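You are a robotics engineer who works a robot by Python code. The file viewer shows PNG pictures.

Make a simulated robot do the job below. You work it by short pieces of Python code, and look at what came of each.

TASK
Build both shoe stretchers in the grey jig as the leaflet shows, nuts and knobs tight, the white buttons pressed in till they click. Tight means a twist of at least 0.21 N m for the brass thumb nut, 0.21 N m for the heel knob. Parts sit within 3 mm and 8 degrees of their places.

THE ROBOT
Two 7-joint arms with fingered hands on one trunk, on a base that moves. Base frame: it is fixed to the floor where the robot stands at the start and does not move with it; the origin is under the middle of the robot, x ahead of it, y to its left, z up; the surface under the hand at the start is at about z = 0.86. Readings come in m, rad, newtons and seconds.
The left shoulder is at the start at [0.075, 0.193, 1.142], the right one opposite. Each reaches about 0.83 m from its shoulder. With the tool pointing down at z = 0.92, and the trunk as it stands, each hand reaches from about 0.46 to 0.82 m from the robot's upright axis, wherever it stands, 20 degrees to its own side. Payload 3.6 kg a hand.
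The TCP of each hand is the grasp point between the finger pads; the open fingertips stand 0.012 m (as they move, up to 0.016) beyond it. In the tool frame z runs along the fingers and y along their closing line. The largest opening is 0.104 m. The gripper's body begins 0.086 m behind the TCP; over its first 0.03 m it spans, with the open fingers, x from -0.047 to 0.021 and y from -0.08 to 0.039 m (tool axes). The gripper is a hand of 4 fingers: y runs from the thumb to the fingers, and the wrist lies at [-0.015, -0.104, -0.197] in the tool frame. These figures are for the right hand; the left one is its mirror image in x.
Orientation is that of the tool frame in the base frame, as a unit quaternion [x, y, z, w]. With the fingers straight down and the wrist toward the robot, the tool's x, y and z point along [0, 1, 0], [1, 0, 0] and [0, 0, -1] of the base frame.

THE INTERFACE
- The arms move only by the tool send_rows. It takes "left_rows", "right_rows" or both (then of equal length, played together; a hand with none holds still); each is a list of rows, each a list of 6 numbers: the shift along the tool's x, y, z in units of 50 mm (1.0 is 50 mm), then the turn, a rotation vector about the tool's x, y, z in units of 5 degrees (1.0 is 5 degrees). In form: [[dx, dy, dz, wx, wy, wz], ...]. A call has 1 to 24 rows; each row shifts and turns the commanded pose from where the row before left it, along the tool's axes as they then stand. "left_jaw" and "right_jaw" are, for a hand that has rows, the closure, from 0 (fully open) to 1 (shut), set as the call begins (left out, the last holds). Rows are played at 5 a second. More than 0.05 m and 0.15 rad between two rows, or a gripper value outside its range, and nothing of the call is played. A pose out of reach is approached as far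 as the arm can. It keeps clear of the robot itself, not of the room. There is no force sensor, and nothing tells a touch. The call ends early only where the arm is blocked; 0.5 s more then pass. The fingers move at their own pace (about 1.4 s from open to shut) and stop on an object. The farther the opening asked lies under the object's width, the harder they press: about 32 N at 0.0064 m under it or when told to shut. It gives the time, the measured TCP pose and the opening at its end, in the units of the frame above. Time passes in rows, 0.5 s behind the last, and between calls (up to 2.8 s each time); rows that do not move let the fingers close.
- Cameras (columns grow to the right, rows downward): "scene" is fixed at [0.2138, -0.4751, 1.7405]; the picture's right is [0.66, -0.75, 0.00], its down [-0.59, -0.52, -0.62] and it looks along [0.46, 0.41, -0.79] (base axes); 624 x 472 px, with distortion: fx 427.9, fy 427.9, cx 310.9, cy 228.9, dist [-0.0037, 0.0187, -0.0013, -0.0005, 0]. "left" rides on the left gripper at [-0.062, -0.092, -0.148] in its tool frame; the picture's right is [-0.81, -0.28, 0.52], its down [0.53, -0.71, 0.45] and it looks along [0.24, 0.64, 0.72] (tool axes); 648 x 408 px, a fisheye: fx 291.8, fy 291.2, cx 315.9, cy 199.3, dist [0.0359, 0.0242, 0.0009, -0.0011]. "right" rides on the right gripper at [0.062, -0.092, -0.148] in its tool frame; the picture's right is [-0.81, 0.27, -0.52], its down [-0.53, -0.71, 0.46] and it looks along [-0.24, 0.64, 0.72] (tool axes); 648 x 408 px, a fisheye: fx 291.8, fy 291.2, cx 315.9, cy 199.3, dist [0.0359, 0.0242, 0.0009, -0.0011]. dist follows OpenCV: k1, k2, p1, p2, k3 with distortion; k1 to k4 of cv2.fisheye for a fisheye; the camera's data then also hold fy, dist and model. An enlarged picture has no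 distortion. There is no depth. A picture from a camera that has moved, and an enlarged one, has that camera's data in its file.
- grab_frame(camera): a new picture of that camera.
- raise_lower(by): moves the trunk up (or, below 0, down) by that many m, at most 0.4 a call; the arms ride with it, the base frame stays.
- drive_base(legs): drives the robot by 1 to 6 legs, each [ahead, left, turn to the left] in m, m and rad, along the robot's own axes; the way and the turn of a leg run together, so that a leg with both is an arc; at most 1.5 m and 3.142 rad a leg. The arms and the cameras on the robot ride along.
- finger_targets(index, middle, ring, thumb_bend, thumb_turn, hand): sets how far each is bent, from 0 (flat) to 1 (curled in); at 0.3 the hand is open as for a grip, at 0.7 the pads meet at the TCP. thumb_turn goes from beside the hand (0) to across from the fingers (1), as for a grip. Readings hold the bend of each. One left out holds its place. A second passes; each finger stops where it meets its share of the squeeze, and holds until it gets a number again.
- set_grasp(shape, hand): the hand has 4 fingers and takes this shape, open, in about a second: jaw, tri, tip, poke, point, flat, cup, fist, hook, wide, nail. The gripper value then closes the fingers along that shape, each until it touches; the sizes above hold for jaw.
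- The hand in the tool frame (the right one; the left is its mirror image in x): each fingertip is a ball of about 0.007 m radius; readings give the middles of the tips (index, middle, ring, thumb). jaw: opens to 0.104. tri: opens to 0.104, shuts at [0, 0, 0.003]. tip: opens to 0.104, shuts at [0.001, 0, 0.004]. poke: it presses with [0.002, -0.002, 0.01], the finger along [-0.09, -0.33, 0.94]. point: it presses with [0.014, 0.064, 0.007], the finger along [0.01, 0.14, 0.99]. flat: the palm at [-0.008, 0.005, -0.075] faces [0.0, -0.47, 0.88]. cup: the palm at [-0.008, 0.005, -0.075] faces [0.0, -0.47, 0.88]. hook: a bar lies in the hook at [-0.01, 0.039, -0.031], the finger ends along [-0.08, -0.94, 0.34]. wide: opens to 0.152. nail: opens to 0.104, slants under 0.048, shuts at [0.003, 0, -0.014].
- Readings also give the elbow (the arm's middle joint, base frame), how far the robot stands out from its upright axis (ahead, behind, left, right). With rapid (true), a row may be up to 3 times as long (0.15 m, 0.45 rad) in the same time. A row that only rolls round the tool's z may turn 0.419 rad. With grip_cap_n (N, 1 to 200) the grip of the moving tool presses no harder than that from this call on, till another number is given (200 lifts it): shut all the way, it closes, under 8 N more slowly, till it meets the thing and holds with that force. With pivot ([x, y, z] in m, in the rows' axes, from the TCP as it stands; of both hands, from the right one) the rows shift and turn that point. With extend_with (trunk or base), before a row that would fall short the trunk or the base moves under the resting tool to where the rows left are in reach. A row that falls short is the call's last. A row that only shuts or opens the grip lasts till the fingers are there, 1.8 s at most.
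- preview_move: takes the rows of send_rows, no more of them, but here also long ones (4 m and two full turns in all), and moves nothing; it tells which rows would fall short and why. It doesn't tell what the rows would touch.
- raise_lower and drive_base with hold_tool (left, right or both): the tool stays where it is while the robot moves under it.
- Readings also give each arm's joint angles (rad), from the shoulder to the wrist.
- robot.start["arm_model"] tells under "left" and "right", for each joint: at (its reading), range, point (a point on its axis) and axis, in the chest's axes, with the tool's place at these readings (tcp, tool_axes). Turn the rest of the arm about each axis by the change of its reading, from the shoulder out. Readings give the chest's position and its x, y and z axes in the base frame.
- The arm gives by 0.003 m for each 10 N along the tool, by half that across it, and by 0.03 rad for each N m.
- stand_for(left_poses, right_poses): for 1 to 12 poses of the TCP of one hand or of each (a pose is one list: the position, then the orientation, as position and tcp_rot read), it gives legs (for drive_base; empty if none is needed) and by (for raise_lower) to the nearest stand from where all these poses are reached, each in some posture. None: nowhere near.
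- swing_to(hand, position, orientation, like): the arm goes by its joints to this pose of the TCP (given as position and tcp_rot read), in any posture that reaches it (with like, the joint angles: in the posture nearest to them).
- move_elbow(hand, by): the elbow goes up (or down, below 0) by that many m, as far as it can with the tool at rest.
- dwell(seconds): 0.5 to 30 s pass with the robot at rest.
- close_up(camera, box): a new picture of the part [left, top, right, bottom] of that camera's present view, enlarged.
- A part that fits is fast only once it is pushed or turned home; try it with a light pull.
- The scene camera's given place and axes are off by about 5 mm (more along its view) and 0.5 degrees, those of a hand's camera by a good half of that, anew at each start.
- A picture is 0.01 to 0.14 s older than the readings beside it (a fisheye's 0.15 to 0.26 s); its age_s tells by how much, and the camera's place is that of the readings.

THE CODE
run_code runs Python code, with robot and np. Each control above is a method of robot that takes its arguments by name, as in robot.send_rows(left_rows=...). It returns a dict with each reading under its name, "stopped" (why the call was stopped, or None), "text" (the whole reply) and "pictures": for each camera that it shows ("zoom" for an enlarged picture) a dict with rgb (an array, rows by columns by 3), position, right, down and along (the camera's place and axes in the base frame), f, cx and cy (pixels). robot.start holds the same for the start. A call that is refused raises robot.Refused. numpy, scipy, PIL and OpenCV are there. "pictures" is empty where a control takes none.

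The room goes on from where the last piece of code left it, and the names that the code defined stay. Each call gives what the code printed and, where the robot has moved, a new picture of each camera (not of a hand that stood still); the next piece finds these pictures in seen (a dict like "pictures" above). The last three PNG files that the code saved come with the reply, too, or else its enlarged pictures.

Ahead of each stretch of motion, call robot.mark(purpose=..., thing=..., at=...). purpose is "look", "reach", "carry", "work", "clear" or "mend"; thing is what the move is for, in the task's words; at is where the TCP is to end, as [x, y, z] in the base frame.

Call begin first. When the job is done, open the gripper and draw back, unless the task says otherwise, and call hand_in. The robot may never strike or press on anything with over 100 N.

Request:
begin()

```text
The code runs in /workdir/runs/start0.
time: 0.0
left_position: [0.5448, 0.2017, 1.1775]
left_tcp_rot: [0.708, 0.707, 0.0, 0.001]
left_width: 0.1037
left_shape: jaw
left_bend: [0.3, 0.3, 0.3, 0.3, 0.97]
left_fingertips: [[-0.0067, 0.0582, 0.003], [0.0103, 0.0588, 0.0039], [0.0277, 0.0603, -0.0004], [0.0, -0.0589, 0.0022]]
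left_joint angles: [2.068, 0.668, -0.693, 1.723, 1.075, -2.011, 0.709]
left_elbow: [0.3324, 0.3695, 1.1562]
right_position: [0.4333, -0.217, 1.0583]
right_tcp_rot: [0.707, 0.707, 0.0, 0.0]
right_width: 0.1038
right_shape: jaw
right_bend: [0.3, 0.3, 0.3, 0.3, 0.97]
right_fingertips: [[0.0065, 0.0577, 0.003], [-0.0111, 0.0583, 0.0041], [-0.0279, 0.0588, 0.0], [0.0002, -0.0586, 0.0012]]
right_joint angles: [1.552, 0.927, -0.419, 2.367, 1.159, -2.009, 0.962]
right_elbow: [0.2565, -0.434, 1.0653]
trunk travel left (down, up): [-0.375, 0.161]
robot x, y, heading: [-0.0025, -0.0005, 0.001]
stands out: [0.622, 0.266, 0.45, 0.512]
chest position: [0.058, 0.0006, 1.1519]
chest axes: [[0.8653, 0.0, -0.5013], [0.0, 1.0, 0.0], [0.5013, 0.0, 0.8653]]
at 0 s; pictures: scene, right, left
```

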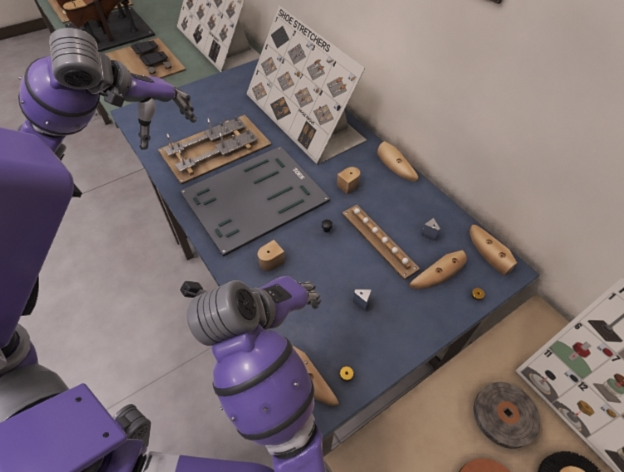

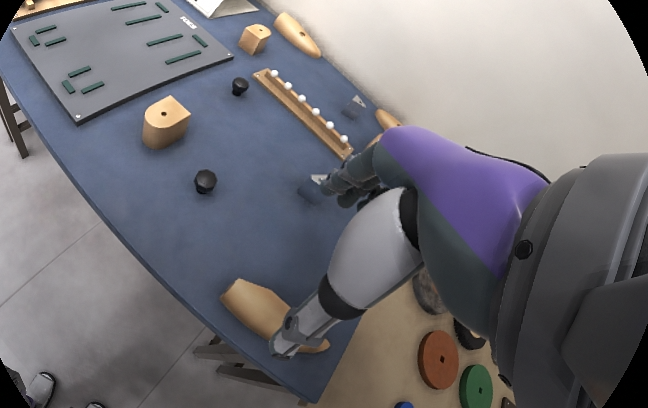

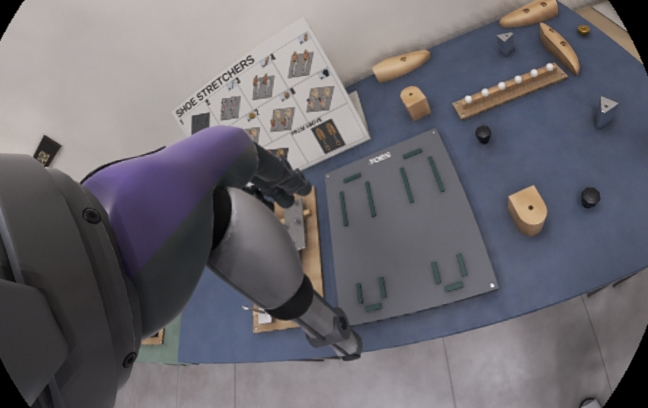

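```python
import numpy as np, cv2
from PIL import Image
def save(p,name): Image.fromarray(p['rgb'] if isinstance(p,dict) else p).save(name)
print(robot.start.keys())
r=robot.close_up(camera='scene',box=[240,0,370,170]); print(r['text']); z=r['pictures']['zoom']; print({k:v for k,v in z.items() if k!='rgb'}, z['rgb'].shape); save(z,'a.png')
r=robot.close_up(camera='left',box=[165,10,375,180]); save(r['pictures']['zoom'],'b.png')
r=robot.close_up(camera='scene',box=[150,100,280,195]); save(r['pictures']['zoom'],'c.png')
print(robot.start['arm_model'])
```

```text
dict_keys(['stopped', 'text', 'time', 'left_position', 'left_tcp_rot', 'left_width', 'left_shape', 'left_bend', 'left_fingertips', 'left_joint angles', 'left_elbow', 'right_position', 'right_tcp_rot', 'right_width', 'right_shape', 'right_bend', 'right_fingertips', 'right_joint angles', 'right_elbow', 'trunk travel left (down, up)', 'robot x, y, heading', 'stands out', 'chest position', 'chest axes', 'pictures', 'arm_model'])
2.78 times; it has an f, cx and cy of its own
{'position': array([ 0.2138, -0.4751,  1.7405]), 'right': array([ 0.6625, -0.7491,  0.    ]), 'down': array([-0.5897, -0.5215, -0.6167]), 'along': array([ 0.462 ,  0.4086, -0.7872]), 'f': 1189.5, 'cx': 328.3, 'cy': 634.6, 'age_s': 0.096} (471, 624, 3)
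{'left': {'at': [2.06734, 0.66776, -0.69255, 1.72334, 1.07477, -2.0101, 0.70878], 'range': [[-1.15192, 2.96706], [-0.40143, 2.56563], [-2.56563, 2.56563], [0.03491, 2.51327], [-2.86234, 2.86234], [-2.00713, 2.00713], [-3.00197, 3.00197]], 'point': [[0.02, 0.1246, 0.0], [0.02, 0.1926, 0.0], [0.0846, 0.2506, 0.035], [0.2348, 0.3712, 0.1419], [0.2432, 0.3325, 0.2301], [0.219, 0.217, 0.3864], [0.2697, 0.2171, 0.365]], 'axis': [[0.0, -1.0, 0.0], [-0.4764, 0.0, 0.8792], [-0.6904, -0.6192, -0.3741], [0.7232, -0.6043, -0.3343], [0.1237, 0.5895, -0.7982], [-0.2534, -0.7589, -0.5998], [-0.921, -0.0005, 0.3897]], 'slides': [False, False, False, False, False, False, False], 'tcp': [0.4082, 0.2021, 0.2681], 'tool_axes': [[-0.0004, 1.0, 0.0004], [0.8654, 0.0001, 0.501], [0.501, 0.0005, -0.8654]]}, 'right': {'at': [1.55177, 0.9266, -0.41923, 2.36736, 1.15803, -2.00957, 0.9622], 'range': [[-1.15192, 2.96706], [-0.40143, 2.56563], [-2.56563, 2.56563], [0.03491, 2.51327], [-2.86234, 2.86234], [-2.00713, 2.00713], [-3.00197, 3.00197]], 'point': [[0.02, -0.1246, 0.0], [0.02, -0.1926, 0.0], [0.0762, -0.2675, -0.0011], [0.2173, -0.435, 0.0229], [0.2193, -0.3777, 0.1007], [0.1821, -0.2323, 0.2265], [0.2328, -0.2323, 0.2051]], 'axis': [[0.0, -1.0, 0.0], [-0.0191, 0.0, -0.9998], [0.6004, -0.7996, -0.0115], [-0.7224, -0.5485, 0.421], [-0.1896, 0.7427, 0.6423], [0.3194, -0.5719, 0.7556], [0.9211, -0.0001, -0.3894]], 'slides': [False, False, False, False, False, False, False], 'tcp': [0.3714, -0.2173, 0.1082], 'tool_axes': [[0.0002, 1.0, 0.0001], [0.8653, -0.0002, 0.5012], [0.5012, 0.0, -0.8653]]}}
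at 0 s; pictures: a.png, b.png, c.png
```

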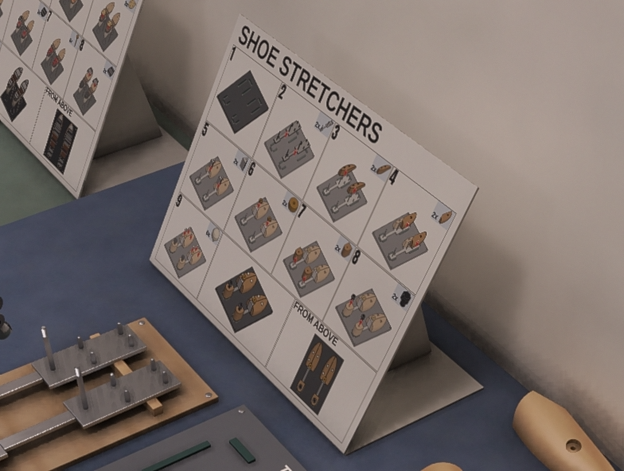

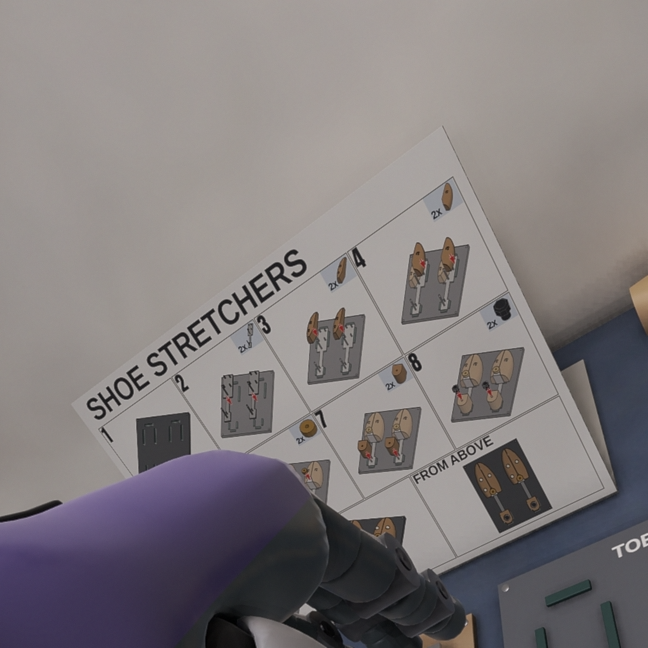

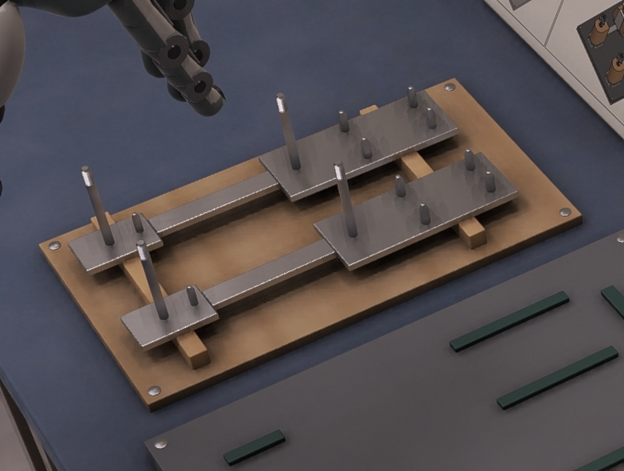

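```python
def zoom(cam,box,name=None):
    r=robot.close_up(camera=cam,box=[int(b) for b in box]); z=r['pictures']['zoom']
    if name: save(z,name)
    return z
def big(z,s=2): return cv2.resize(z['rgb'] if isinstance(z,dict) else z,None,fx=s,fy=s,interpolation=cv2.INTER_CUBIC)
save(big(zoom('scene',[250,20,340,85])),'a.png')
save(big(zoom('scene',[285,45,375,110])),'b.png')
save(big(zoom('scene',[245,70,335,155])),'c.png')
```

```text
at 0 s; pictures: a.png, b.png, c.png
```

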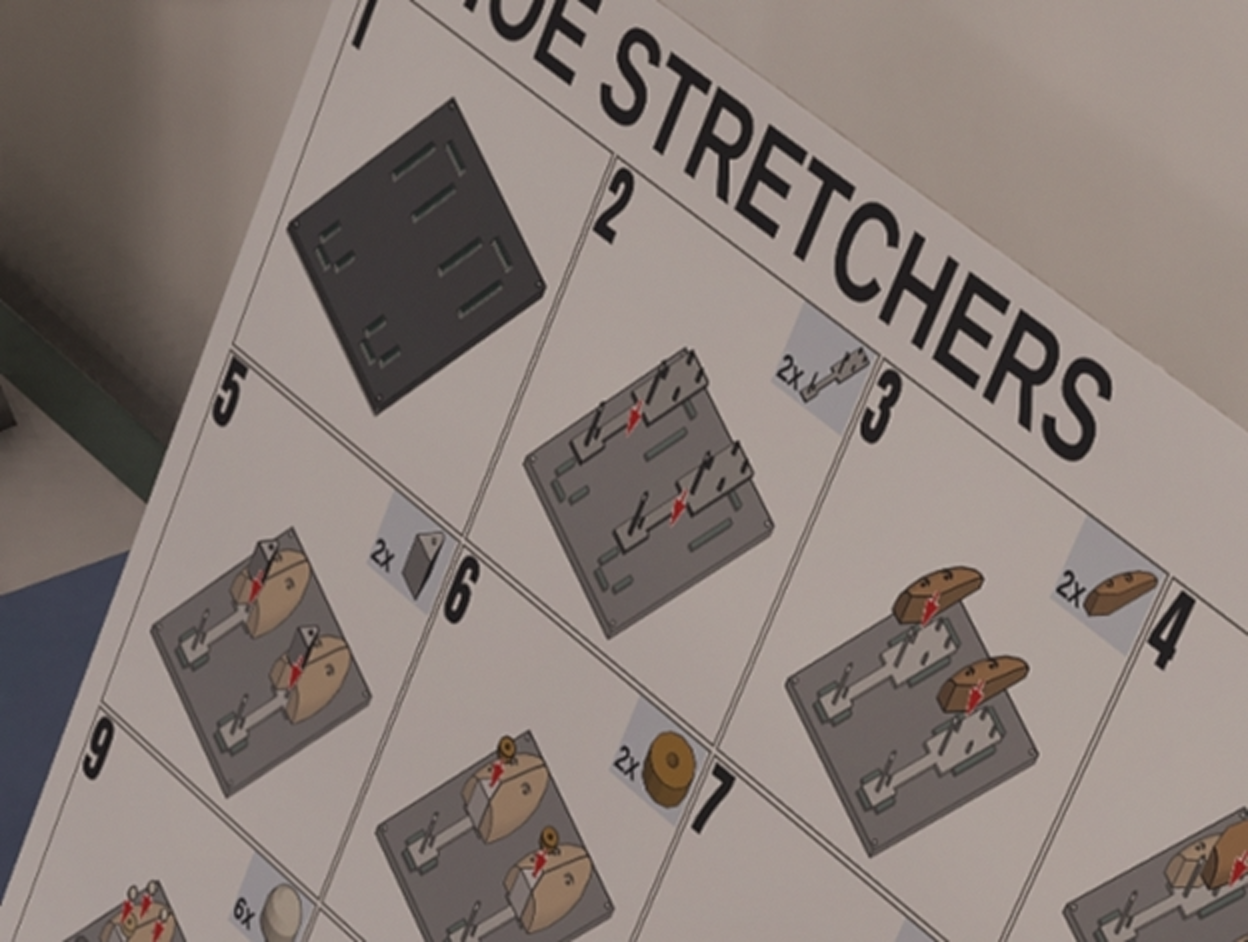

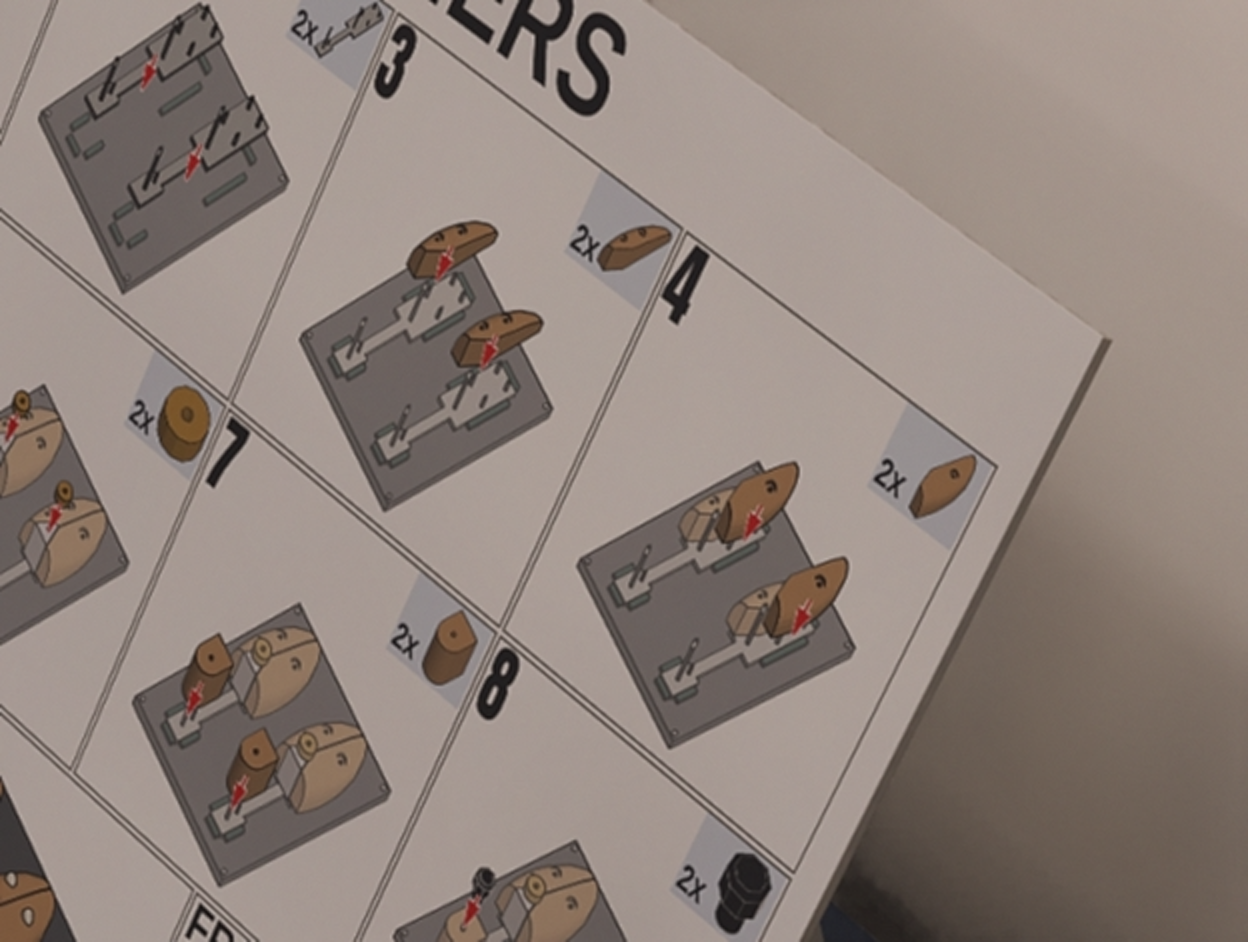

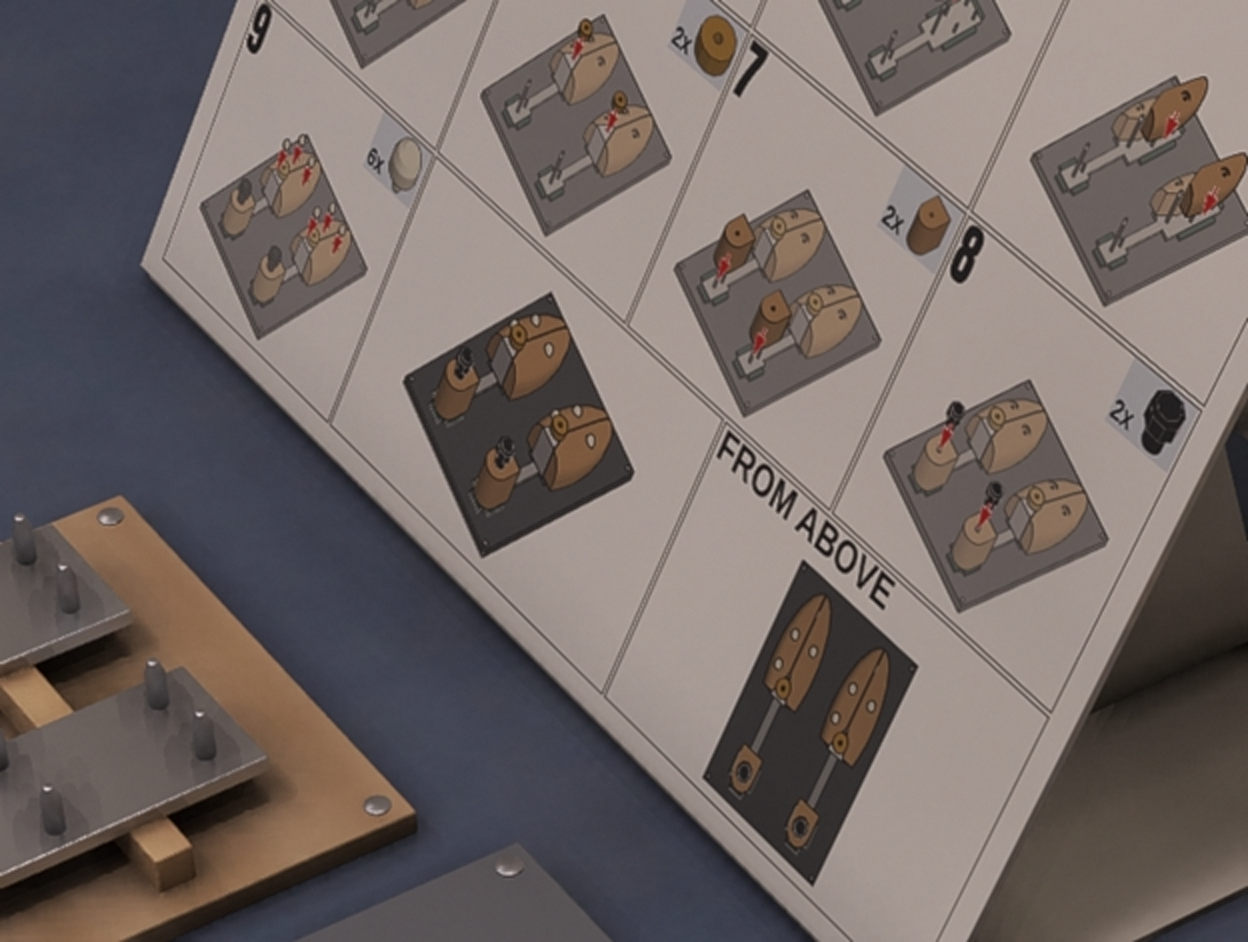

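```python
save(big(zoom('left',[215,50,295,130]),1.6),'a.png')
save(big(zoom('left',[265,25,345,115]),1.6),'b.png')
save(big(zoom('left',[270,90,360,170]),1.6),'c.png')
```

```text
at 0 s; pictures: a.png, b.png, c.png
```

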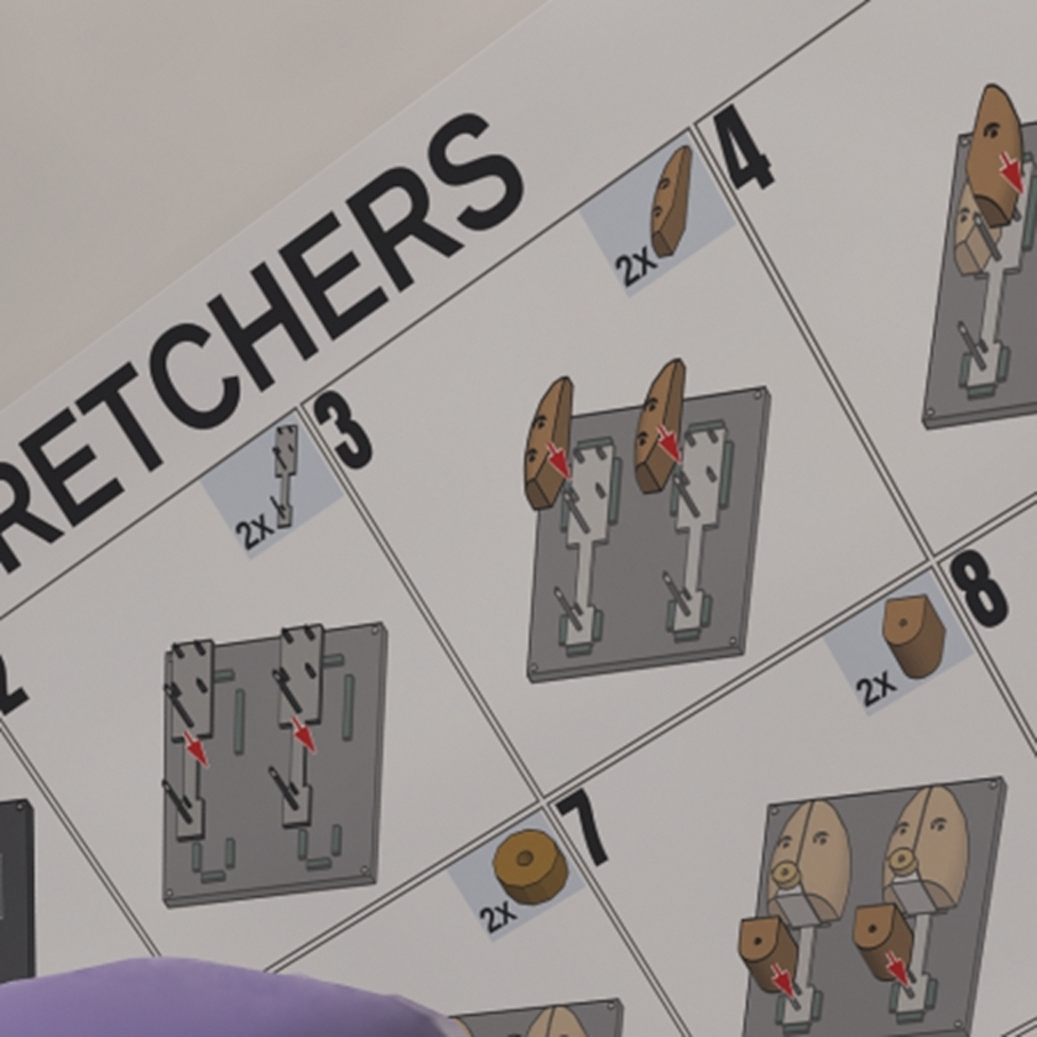

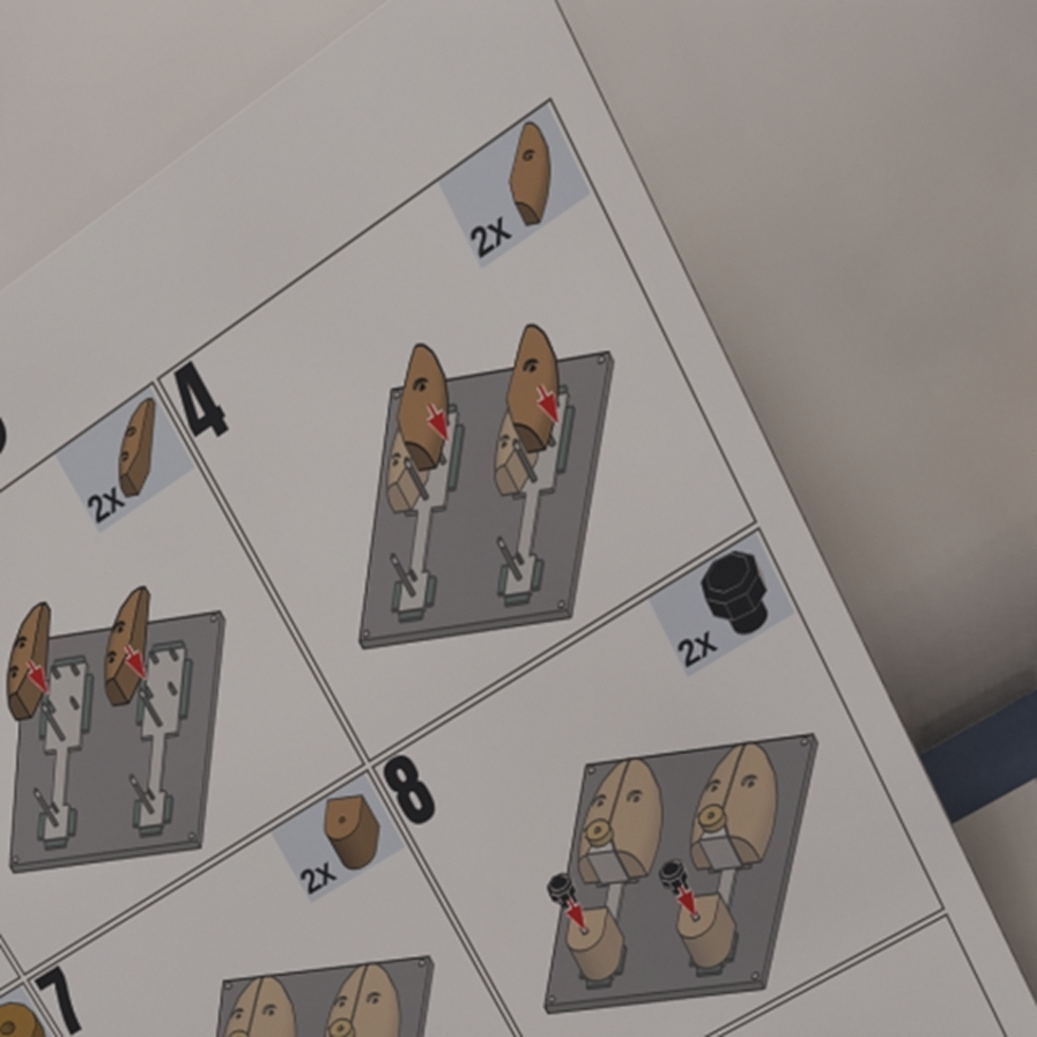

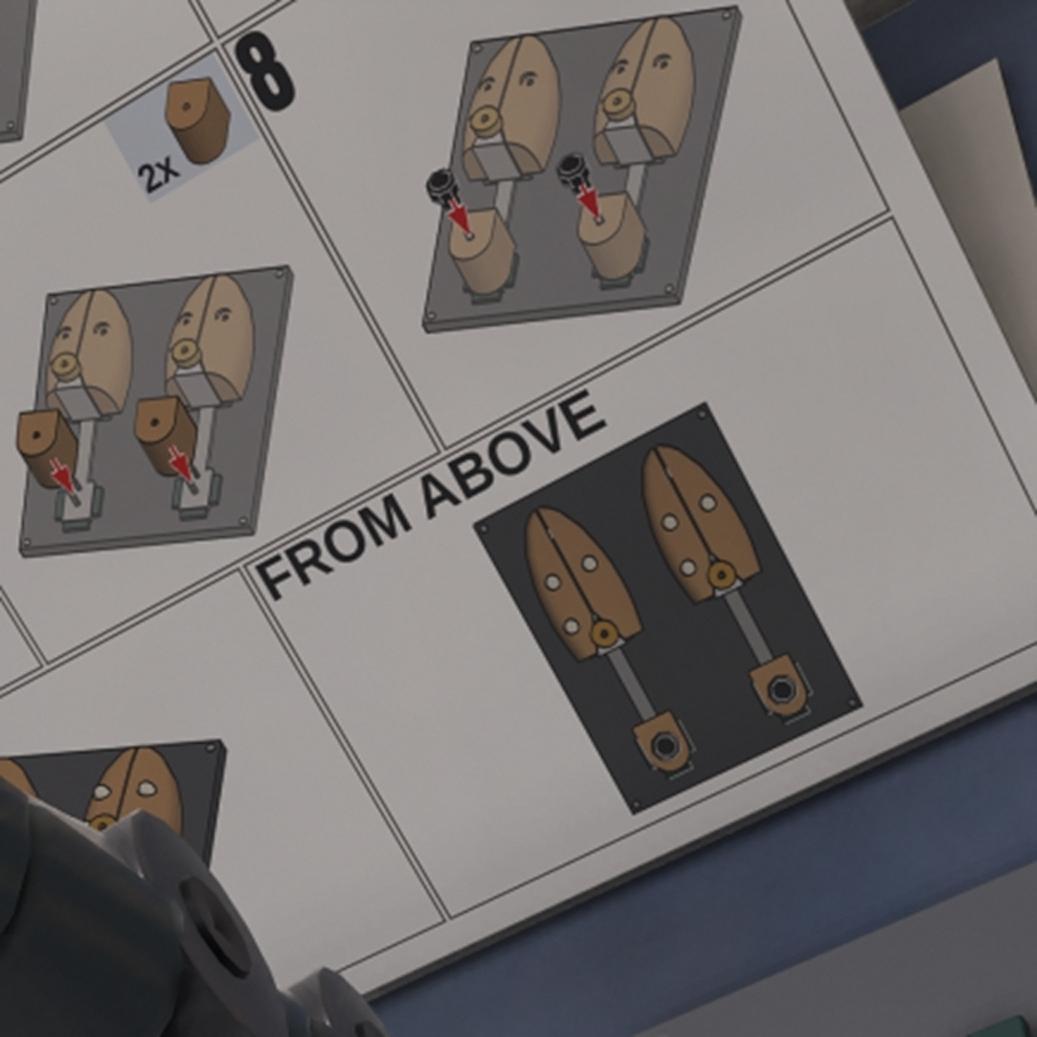

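```python
save(big(zoom('scene',[320,130,450,250]),1.8),'a.png')
save(big(zoom('scene',[400,205,530,310]),1.8),'b.png')
save(big(zoom('scene',[240,230,400,415]),1.8),'c.png')
```

```text
at 0 s; pictures: a.png, b.png, c.png
```

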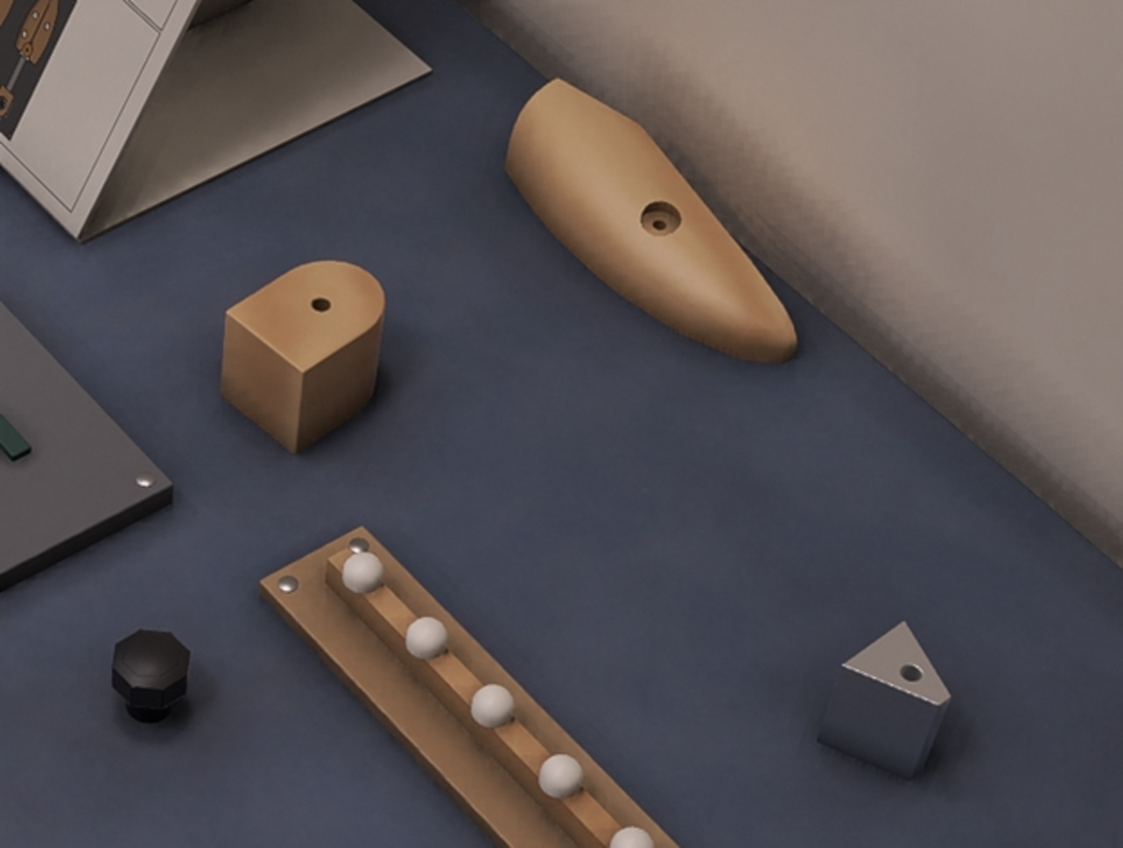

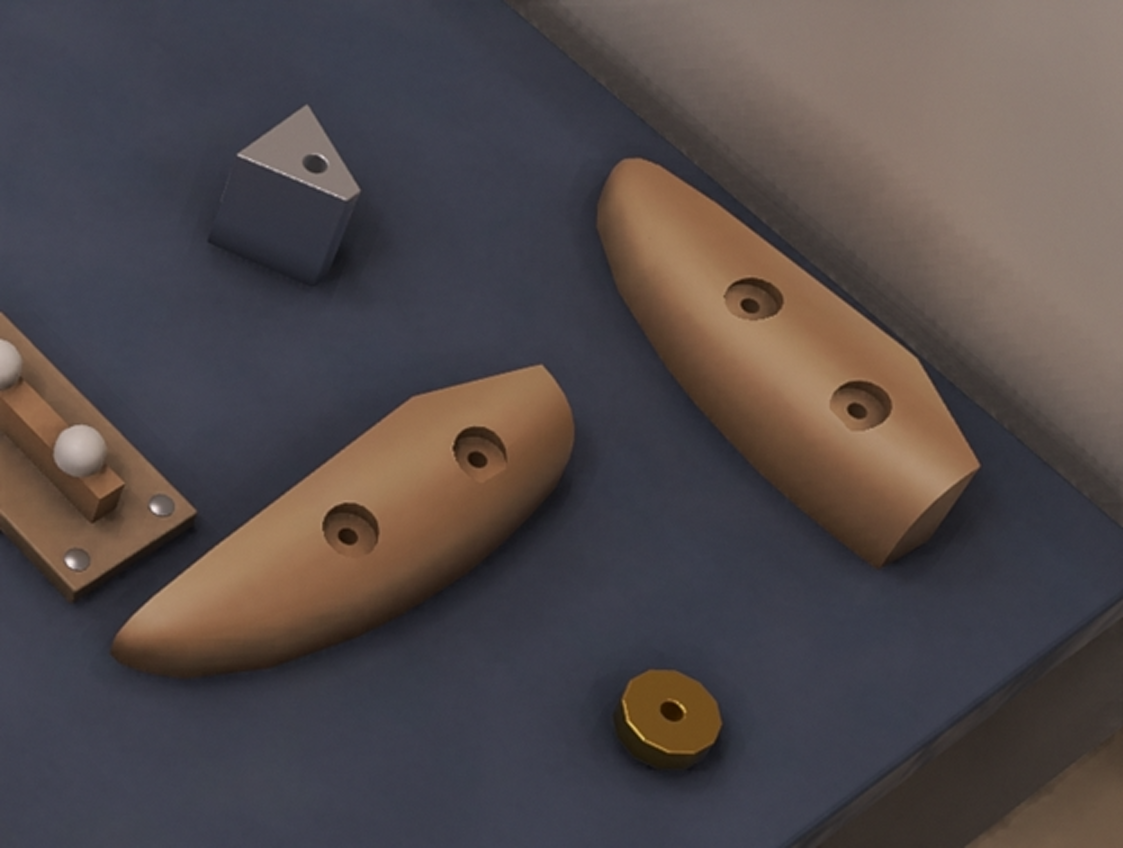

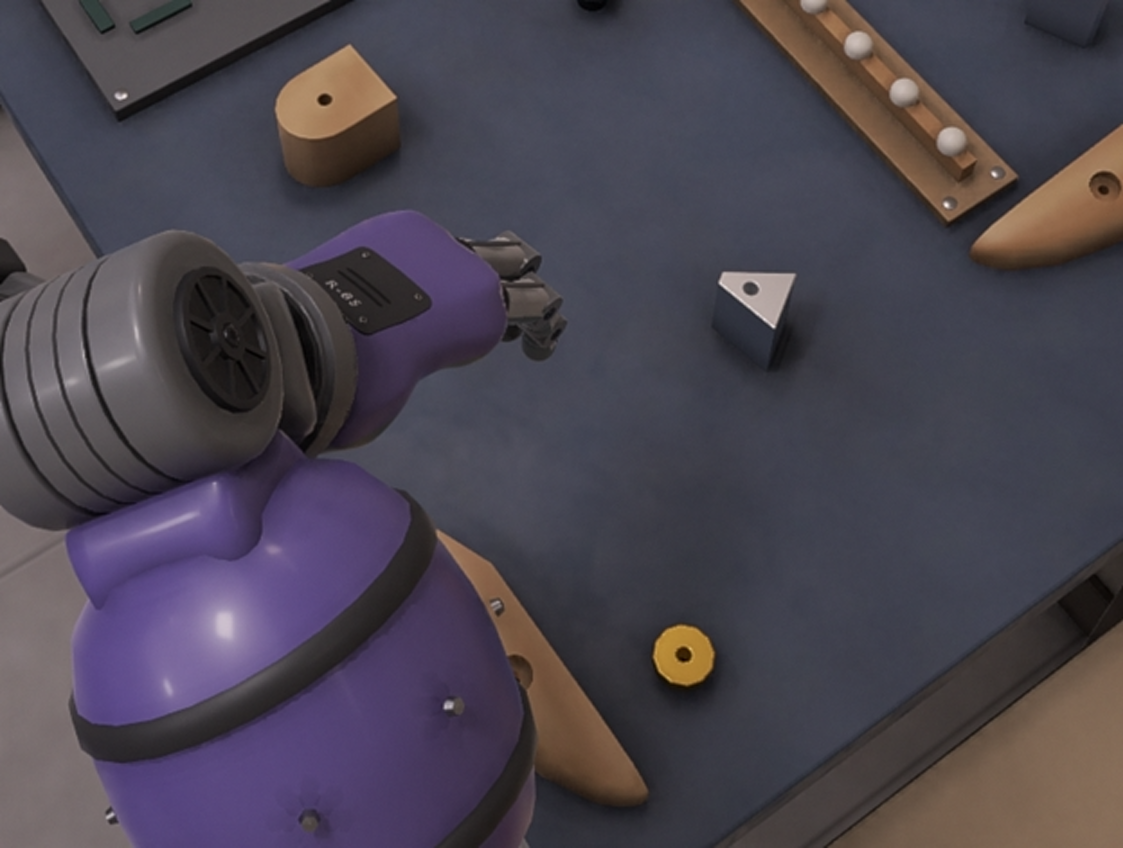

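```python
save(big(zoom('right',[130,80,250,210]),1.6),'a.png')
save(big(zoom('right',[225,0,400,170]),1.6),'b.png')
save(big(zoom('right',[205,260,345,370]),1.6),'c.png')
```

```text
at 0 s; pictures: a.png, b.png, c.png
```

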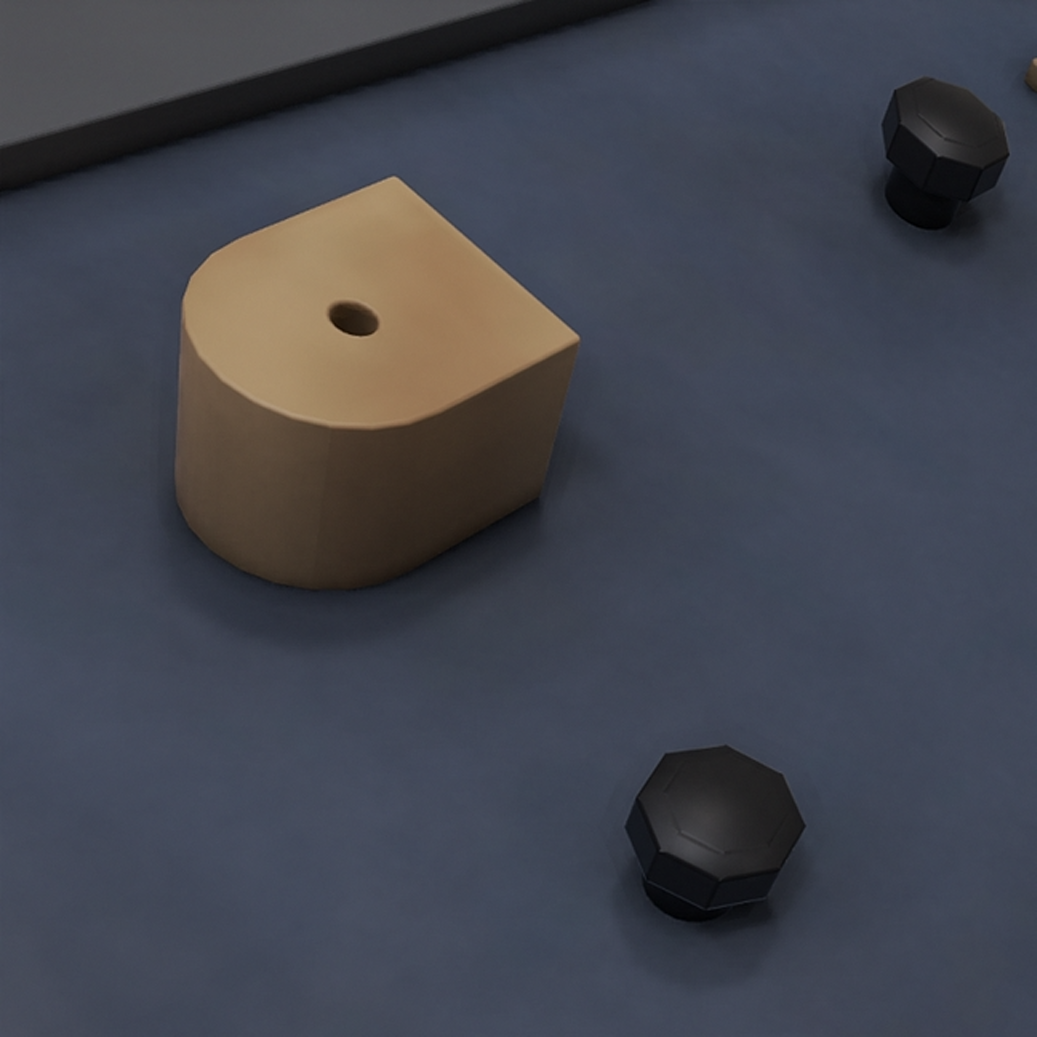

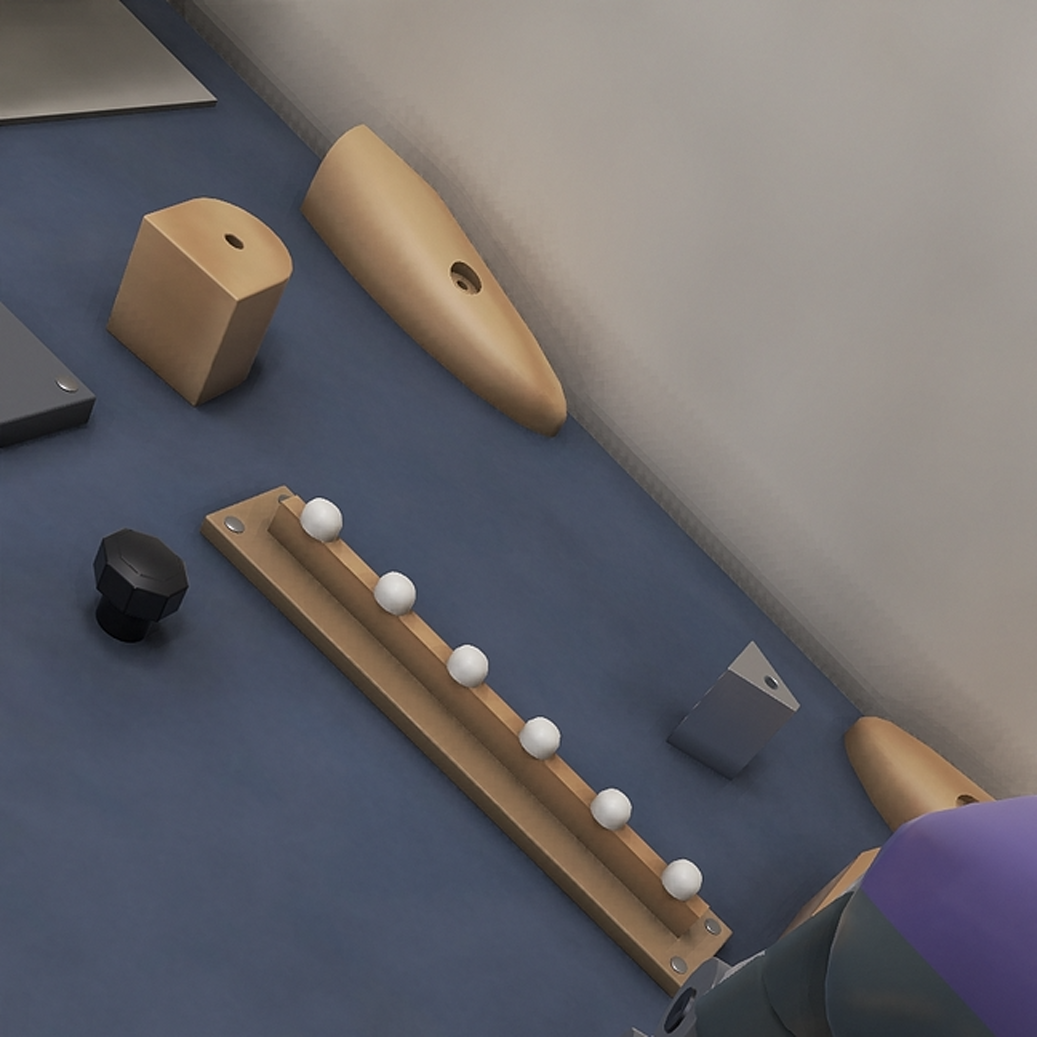

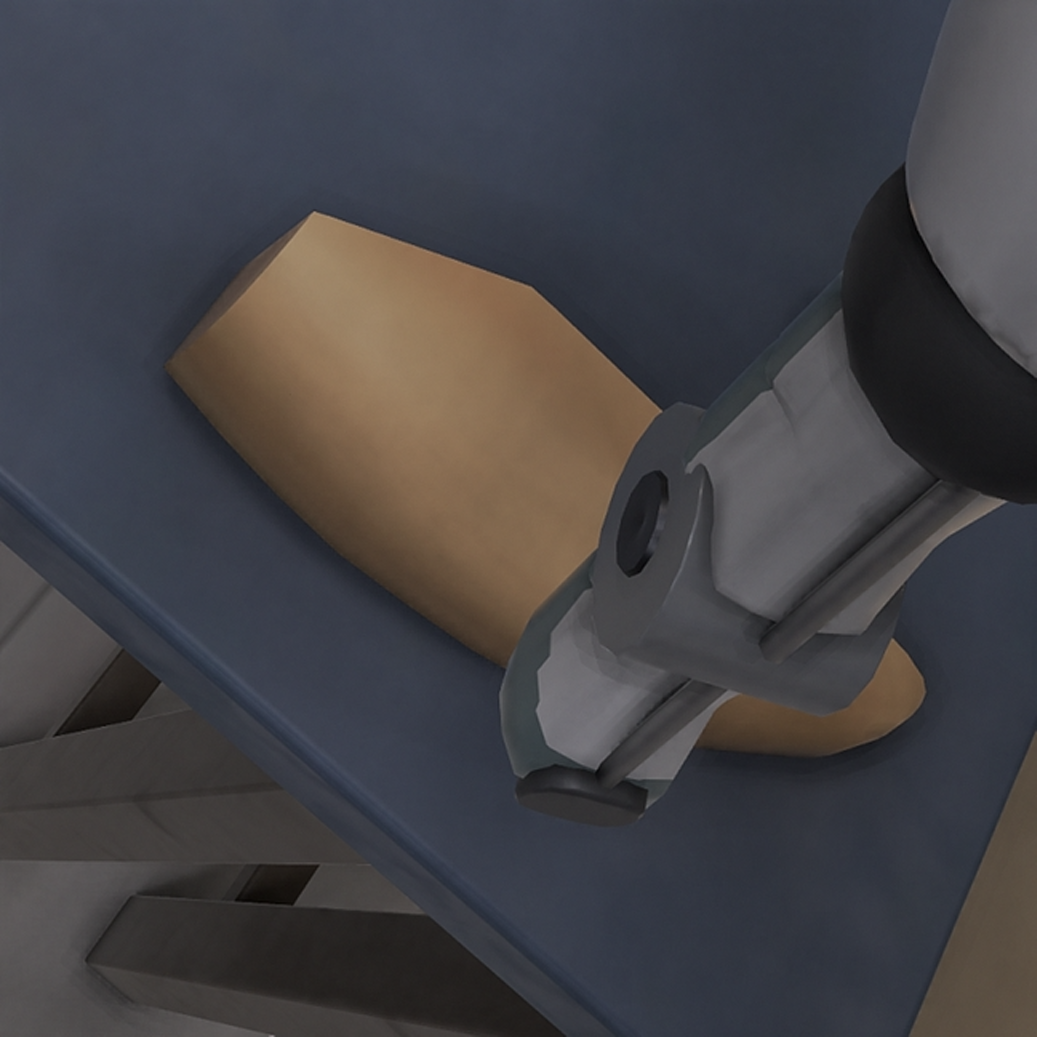

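```python
from scipy.spatial.transform import Rotation as Rot
from scipy.optimize import least_squares
import pickle,os
np.set_printoptions(precision=4,suppress=True,linewidth=160)
S=robot.start
for c in S['pictures']:
    print(c,{k:v for k,v in S['pictures'][c].items() if k!='rgb'})
z=zoom('right',[130,80,250,210]); print({k:v for k,v in z.items() if k!='rgb'},z['rgb'].shape)
def camR(p): return np.array([p['right'],p['down'],p['along']]).T
def ray(p,u,v):
    f=p['f']; fy=p.get('fy',f)
    K=np.array([[f,0,p['cx']],[0,fy,p['cy']],[0,0,1.]])
    d=p.get('dist',None)
    pt=np.array([[[u,v]]],float)
    if d is None: x,y=(u-p['cx'])/f,(v-p['cy'])/fy
    elif len(d)==4: x,y=cv2.fisheye.undistortPoints(pt,K,np.array(d,float))[0,0]
    else: x,y=cv2.undistortPoints(pt,K,np.array(d,float))[0,0]
    r=camR(p)@np.array([x,y,1.]); return np.array(p['position'],float),r/np.linalg.norm(r)
def onz(p,u,v,z):
    o,r=ray(p,u,v); return o+r*(z-o[2])/r[2]
def proj(p,X):
    X=np.atleast_2d(X); Y=(X-p['position'])@camR(p)
    f=p['f']; fy=p.get('fy',f); d=p.get('dist',None)
    K=np.array([[f,0,p['cx']],[0,fy,p['cy']],[0,0,1.]])
    if d is None: return np.c_[f*Y[:,0]/Y[:,2]+p['cx'],fy*Y[:,1]/Y[:,2]+p['cy']]
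    if len(d)==4: return cv2.fisheye.projectPoints(Y.reshape(-1,1,3),np.zeros(3),np.zeros(3),K,np.array(d,float))[0].reshape(-1,2)
    return cv2.projectPoints(Y.reshape(-1,1,3),np.zeros(3),np.zeros(3),K,np.array(d,float))[0].reshape(-1,2)
def tri(rays):
    A=np.zeros((3,3));b=np.zeros(3)
    for o,r in rays:
        M=np.eye(3)-np.outer(r,r);A+=M;b+=M@o
    X=np.linalg.solve(A,b)
    return X,[np.linalg.norm(np.cross(X-o,r)) for o,r in rays]
sc=S['pictures']['scene']
for n,(u,v) in dict(jig1=(181,191),jig2=(223,252),jig3=(329,198),jig4=(281,147),tabFR=(540,272),tabNL=(110,112),half1=(398,161),halfA=(440,269),halfB=(493,249),half2=(315,380),nut1=(347,373),nut2=(479,293),w1=(362,302),w2=(430,233),heel1=(271,260),heel2=(348,184),knob1=(327,229),b1=(357,214),b6=(407,268),sp1=(205,145),sp2=(212,157)).items():
    print(n,onz(sc,u,v,0.865))
```

```text
scene {'position': array([ 0.2138, -0.4751,  1.7405]), 'right': array([ 0.6625, -0.7491,  0.    ]), 'down': array([-0.5897, -0.5215, -0.6167]), 'along': array([ 0.462 ,  0.4086, -0.7872]), 'f': 427.9, 'cx': 310.9, 'cy': 228.9, 'fy': 427.9, 'dist': array([-0.0037,  0.0187, -0.0013, -0.0005,  0.    ]), 'model': 'radial', 'age_s': 0.096}
right {'position': array([ 0.3412, -0.1549,  1.206 ]), 'right': array([ 0.2758, -0.8097,  0.5179]), 'down': array([-0.7128, -0.5337, -0.4549]), 'along': array([ 0.6449, -0.2437, -0.7244]), 'f': 291.8, 'cx': 315.9, 'cy': 199.3, 'fy': 291.2, 'dist': array([ 0.0359,  0.0242,  0.0009, -0.0011]), 'model': 'fisheye', 'age_s': 0.219}
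left {'position': array([0.4524, 0.1402, 1.3275]), 'right': array([-0.2747, -0.8095, -0.5188]), 'down': array([-0.7115,  0.5341, -0.4567]), 'along': array([ 0.6468,  0.2436, -0.7227]), 'f': 291.8, 'cx': 315.9, 'cy': 199.3, 'fy': 291.2, 'dist': array([ 0.0359,  0.0242,  0.0009, -0.0011]), 'model': 'fisheye', 'age_s': 0.187}
{'position': array([ 0.3412, -0.1549,  1.206 ]), 'right': array([ 0.2758, -0.8097,  0.5179]), 'down': array([-0.7128, -0.5337, -0.4549]), 'along': array([ 0.6449, -0.2437, -0.7244]), 'f': 1210.7, 'cx': 925.3, 'cy': 596.2, 'age_s': 0.219} (648, 648, 3)
jig1 [0.588  0.3398 0.865 ]
jig2 [0.5275 0.095  0.865 ]
jig3 [0.8416 0.0136 0.865 ]
jig4 [0.9052 0.2583 0.865 ]
tabFR [ 0.9942 -0.5219  0.865 ]
tabNL [0.6552 0.7996 0.865 ]
half1 [ 1.0906 -0.0448  0.865 ]
halfA [ 0.8423 -0.3369  0.865 ]
halfB [ 0.982  -0.4055  0.865 ]
half2 [ 0.4401 -0.2862  0.865 ]
nut1 [ 0.4945 -0.3261  0.865 ]
nut2 [ 0.8447 -0.4396  0.865 ]
w1 [ 0.6457 -0.2496  0.865 ]
w2 [ 0.9211 -0.26    0.865 ]
heel1 [ 0.5898 -0.0116  0.865 ]
heel2 [0.9182 0.0076 0.865 ]
knob1 [ 0.7551 -0.0522  0.865 ]
b1 [ 0.8471 -0.0795  0.865 ]
b6 [ 0.7918 -0.2753  0.865 ]
sp1 [0.7572 0.4392 0.865 ]
sp2 [0.7362 0.3818 0.865 ]
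at 0 s; pictures: 017_zoom.png
```

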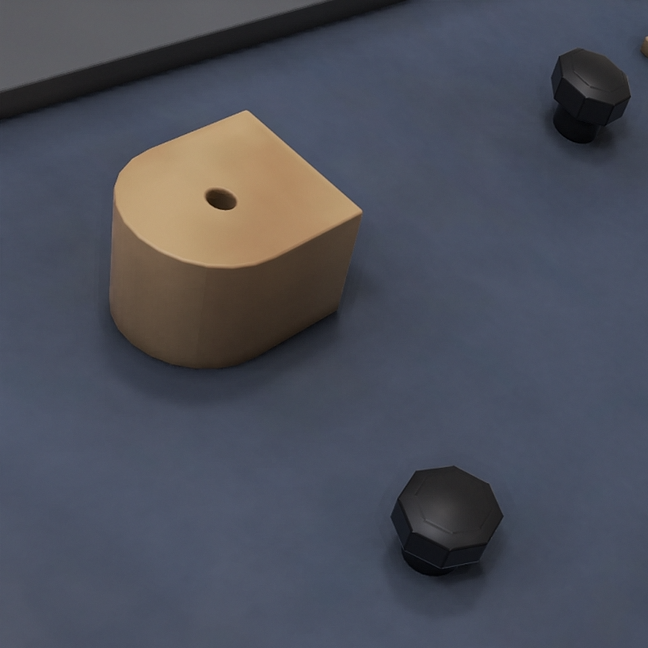

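```python
print(S['right_position'],S['right_tcp_rot'],S['left_tcp_rot'])
import time
os.makedirs('tmp',exist_ok=True)
CUR={c:S['pictures'][c] for c in S['pictures']}   # current full pictures
SHOT={'scene':'s0','left':'l0','right':'r0'}
def zoomat(cam,X,hw=None,name=None):
    p=CUR[cam]; u,v=proj(p,X)[0]; H,W=p['rgb'].shape[:2]
    if hw is None: hw=52 if cam=='scene' else 54
    hh=hw*472/624 if cam=='scene' else hw
    u=min(max(u,hw),W-hw); v=min(max(v,hh),H-hh)
    z=zoom(cam,[round(u-hw),round(v-hh),round(u+hw),round(v+hh)],name); z['cam']=cam; z['shot']=SHOT[cam]
    return z
def mosaic(cam,box,scale=6):
    # sharp pinhole mosaic of a region of the present view
    p=CUR[cam]; H,W=p['rgb'].shape[:2]
    tw,th=(104,78) if cam=='scene' else (100,100)
    l,t,r_,b=box
    us=np.linspace(l,r_-tw,max(1,int(np.ceil((r_-l-tw)/(tw*0.85)))+1)); vs=np.linspace(t,b-th,max(1,int(np.ceil((b-t-th)/(th*0.85)))+1))
    tiles=[]
    for v in vs:
        for u in us:
            z=zoom(cam,[u,v,u+tw,v+th]); z['cam']=cam; z['shot']=SHOT[cam]; tiles.append(z)
    return tiles
t0=time.time()
MS=mosaic('scene',[140,95,545,420]); print(len(MS),time.time()-t0,[z['f'] for z in MS[:4]])
ML=mosaic('left',[240,0,630,340]); print(len(ML),[z['f'] for z in ML])
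MR=mosaic('right',[0,0,400,360]); print(len(MR),[z['f'] for z in MR])
pickle.dump((MS,ML,MR),open('tmp/m0.pkl','wb'))
save(np.zeros((8,8,3),np.uint8),'a.png')
```

```text
[0.4333, -0.217, 1.0583] [0.707, 0.707, 0.0, 0.0] [0.708, 0.707, 0.0, 0.001]
25 18.199442386627197 [2568.4, 2568.4, 2566.4, 2566.4]
20 [1417.8, 1381.3, 1219.9, 940.6, 376.0, 1735.0, 1708.4, 1480.0, 1130.5, 762.1, 1831.3, 1808.5, 1576.5, 1233.4, 849.7, 1665.2, 1635.2, 1433.2, 1084.0, 723.1]
25 [376.2, 941.8, 1228.1, 1391.9, 1404.1, 726.6, 1098.8, 1462.1, 1667.1, 1676.8, 831.2, 1223.0, 1580.0, 1808.5, 1815.3, 793.0, 1178.2, 1538.1, 1775.3, 1784.0, 342.3, 1039.0, 1401.4, 1566.3, 1576.5]
at 0 s; pictures: a.png
```

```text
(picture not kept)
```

```python
CAL={'scene':np.zeros(6),'left':np.zeros(6),'right':np.zeros(6)}
SH={}  # per shot correction (camera frame)
def corr(p,cal=None,sh=None):
    c=(CAL[p['cam']] if cal is None else cal)+(SH.get(p['shot'],np.zeros(6)) if sh is None else sh)
    R0=camR(p); U,_,Vt=np.linalg.svd(R0); R0=U@Vt
    R=R0@Rot.from_rotvec(c[3:]).as_matrix()
    q=dict(p); q['position']=np.array(p['position'])+R0@c[:3]; q['right'],q['down'],q['along']=R.T
    return q
def P(p,X): return proj(corr(p),X)
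def RAY(p,u,v): return ray(corr(p),u,v)
def ONZ(p,u,v,z): return onz(corr(p),u,v,z)
def Rz(a): return Rot.from_euler('z',a).as_matrix()
def ortho(tiles,c,yaw,w,h,res,z):
    # picture up = direction yaw, right = yaw-90
    nx,ny=int(w/res),int(h/res)
    jj,ii=np.meshgrid(np.arange(nx),np.arange(ny))
    a=(ny/2-ii)*res; b=(nx/2-jj)*res
    X=np.stack([c[0]+a*np.cos(yaw)-b*np.sin(yaw),c[1]+a*np.sin(yaw)+b*np.cos(yaw),np.full(a.shape,z)],-1).reshape(-1,3)
    out=np.zeros((ny,nx,3),np.uint8); best=np.full((ny,nx),-1.)
    for t in tiles:
        q=corr(t); Y=(X-q['position'])@camR(q); uv=proj(q,X).reshape(ny,nx,2).astype(np.float32)
        H,W=t['rgb'].shape[:2]
        m=np.minimum(np.minimum(uv[...,0],W-1-uv[...,0]),np.minimum(uv[...,1],H-1-uv[...,1]))
        s=np.where((m>0)&(Y[:,2].reshape(ny,nx)>0),np.minimum(m,60)/60*t['f'],-1)
        im=cv2.remap(t['rgb'],uv[...,0],uv[...,1],cv2.INTER_CUBIC)
        k=s>best; out[k]=im[k]; best[k]=s[k]
    return out
def gam(im,g=0.7): return (255*(im/255.)**g).astype(np.uint8)
YAW=np.radians(-14.4)
save(gam(ortho(MS,[0.74,0.0],YAW,1.2,0.8,0.0008,0.87)),'a.png')
save(gam(ortho(ML,[0.74,0.0],YAW,1.2,0.8,0.0008,0.87)),'b.png')
save(gam(ortho(MR,[0.74,0.0],YAW,1.2,0.8,0.0008,0.87)),'c.png')
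```

```text
at 0 s; pictures: a.png, b.png, c.png
```

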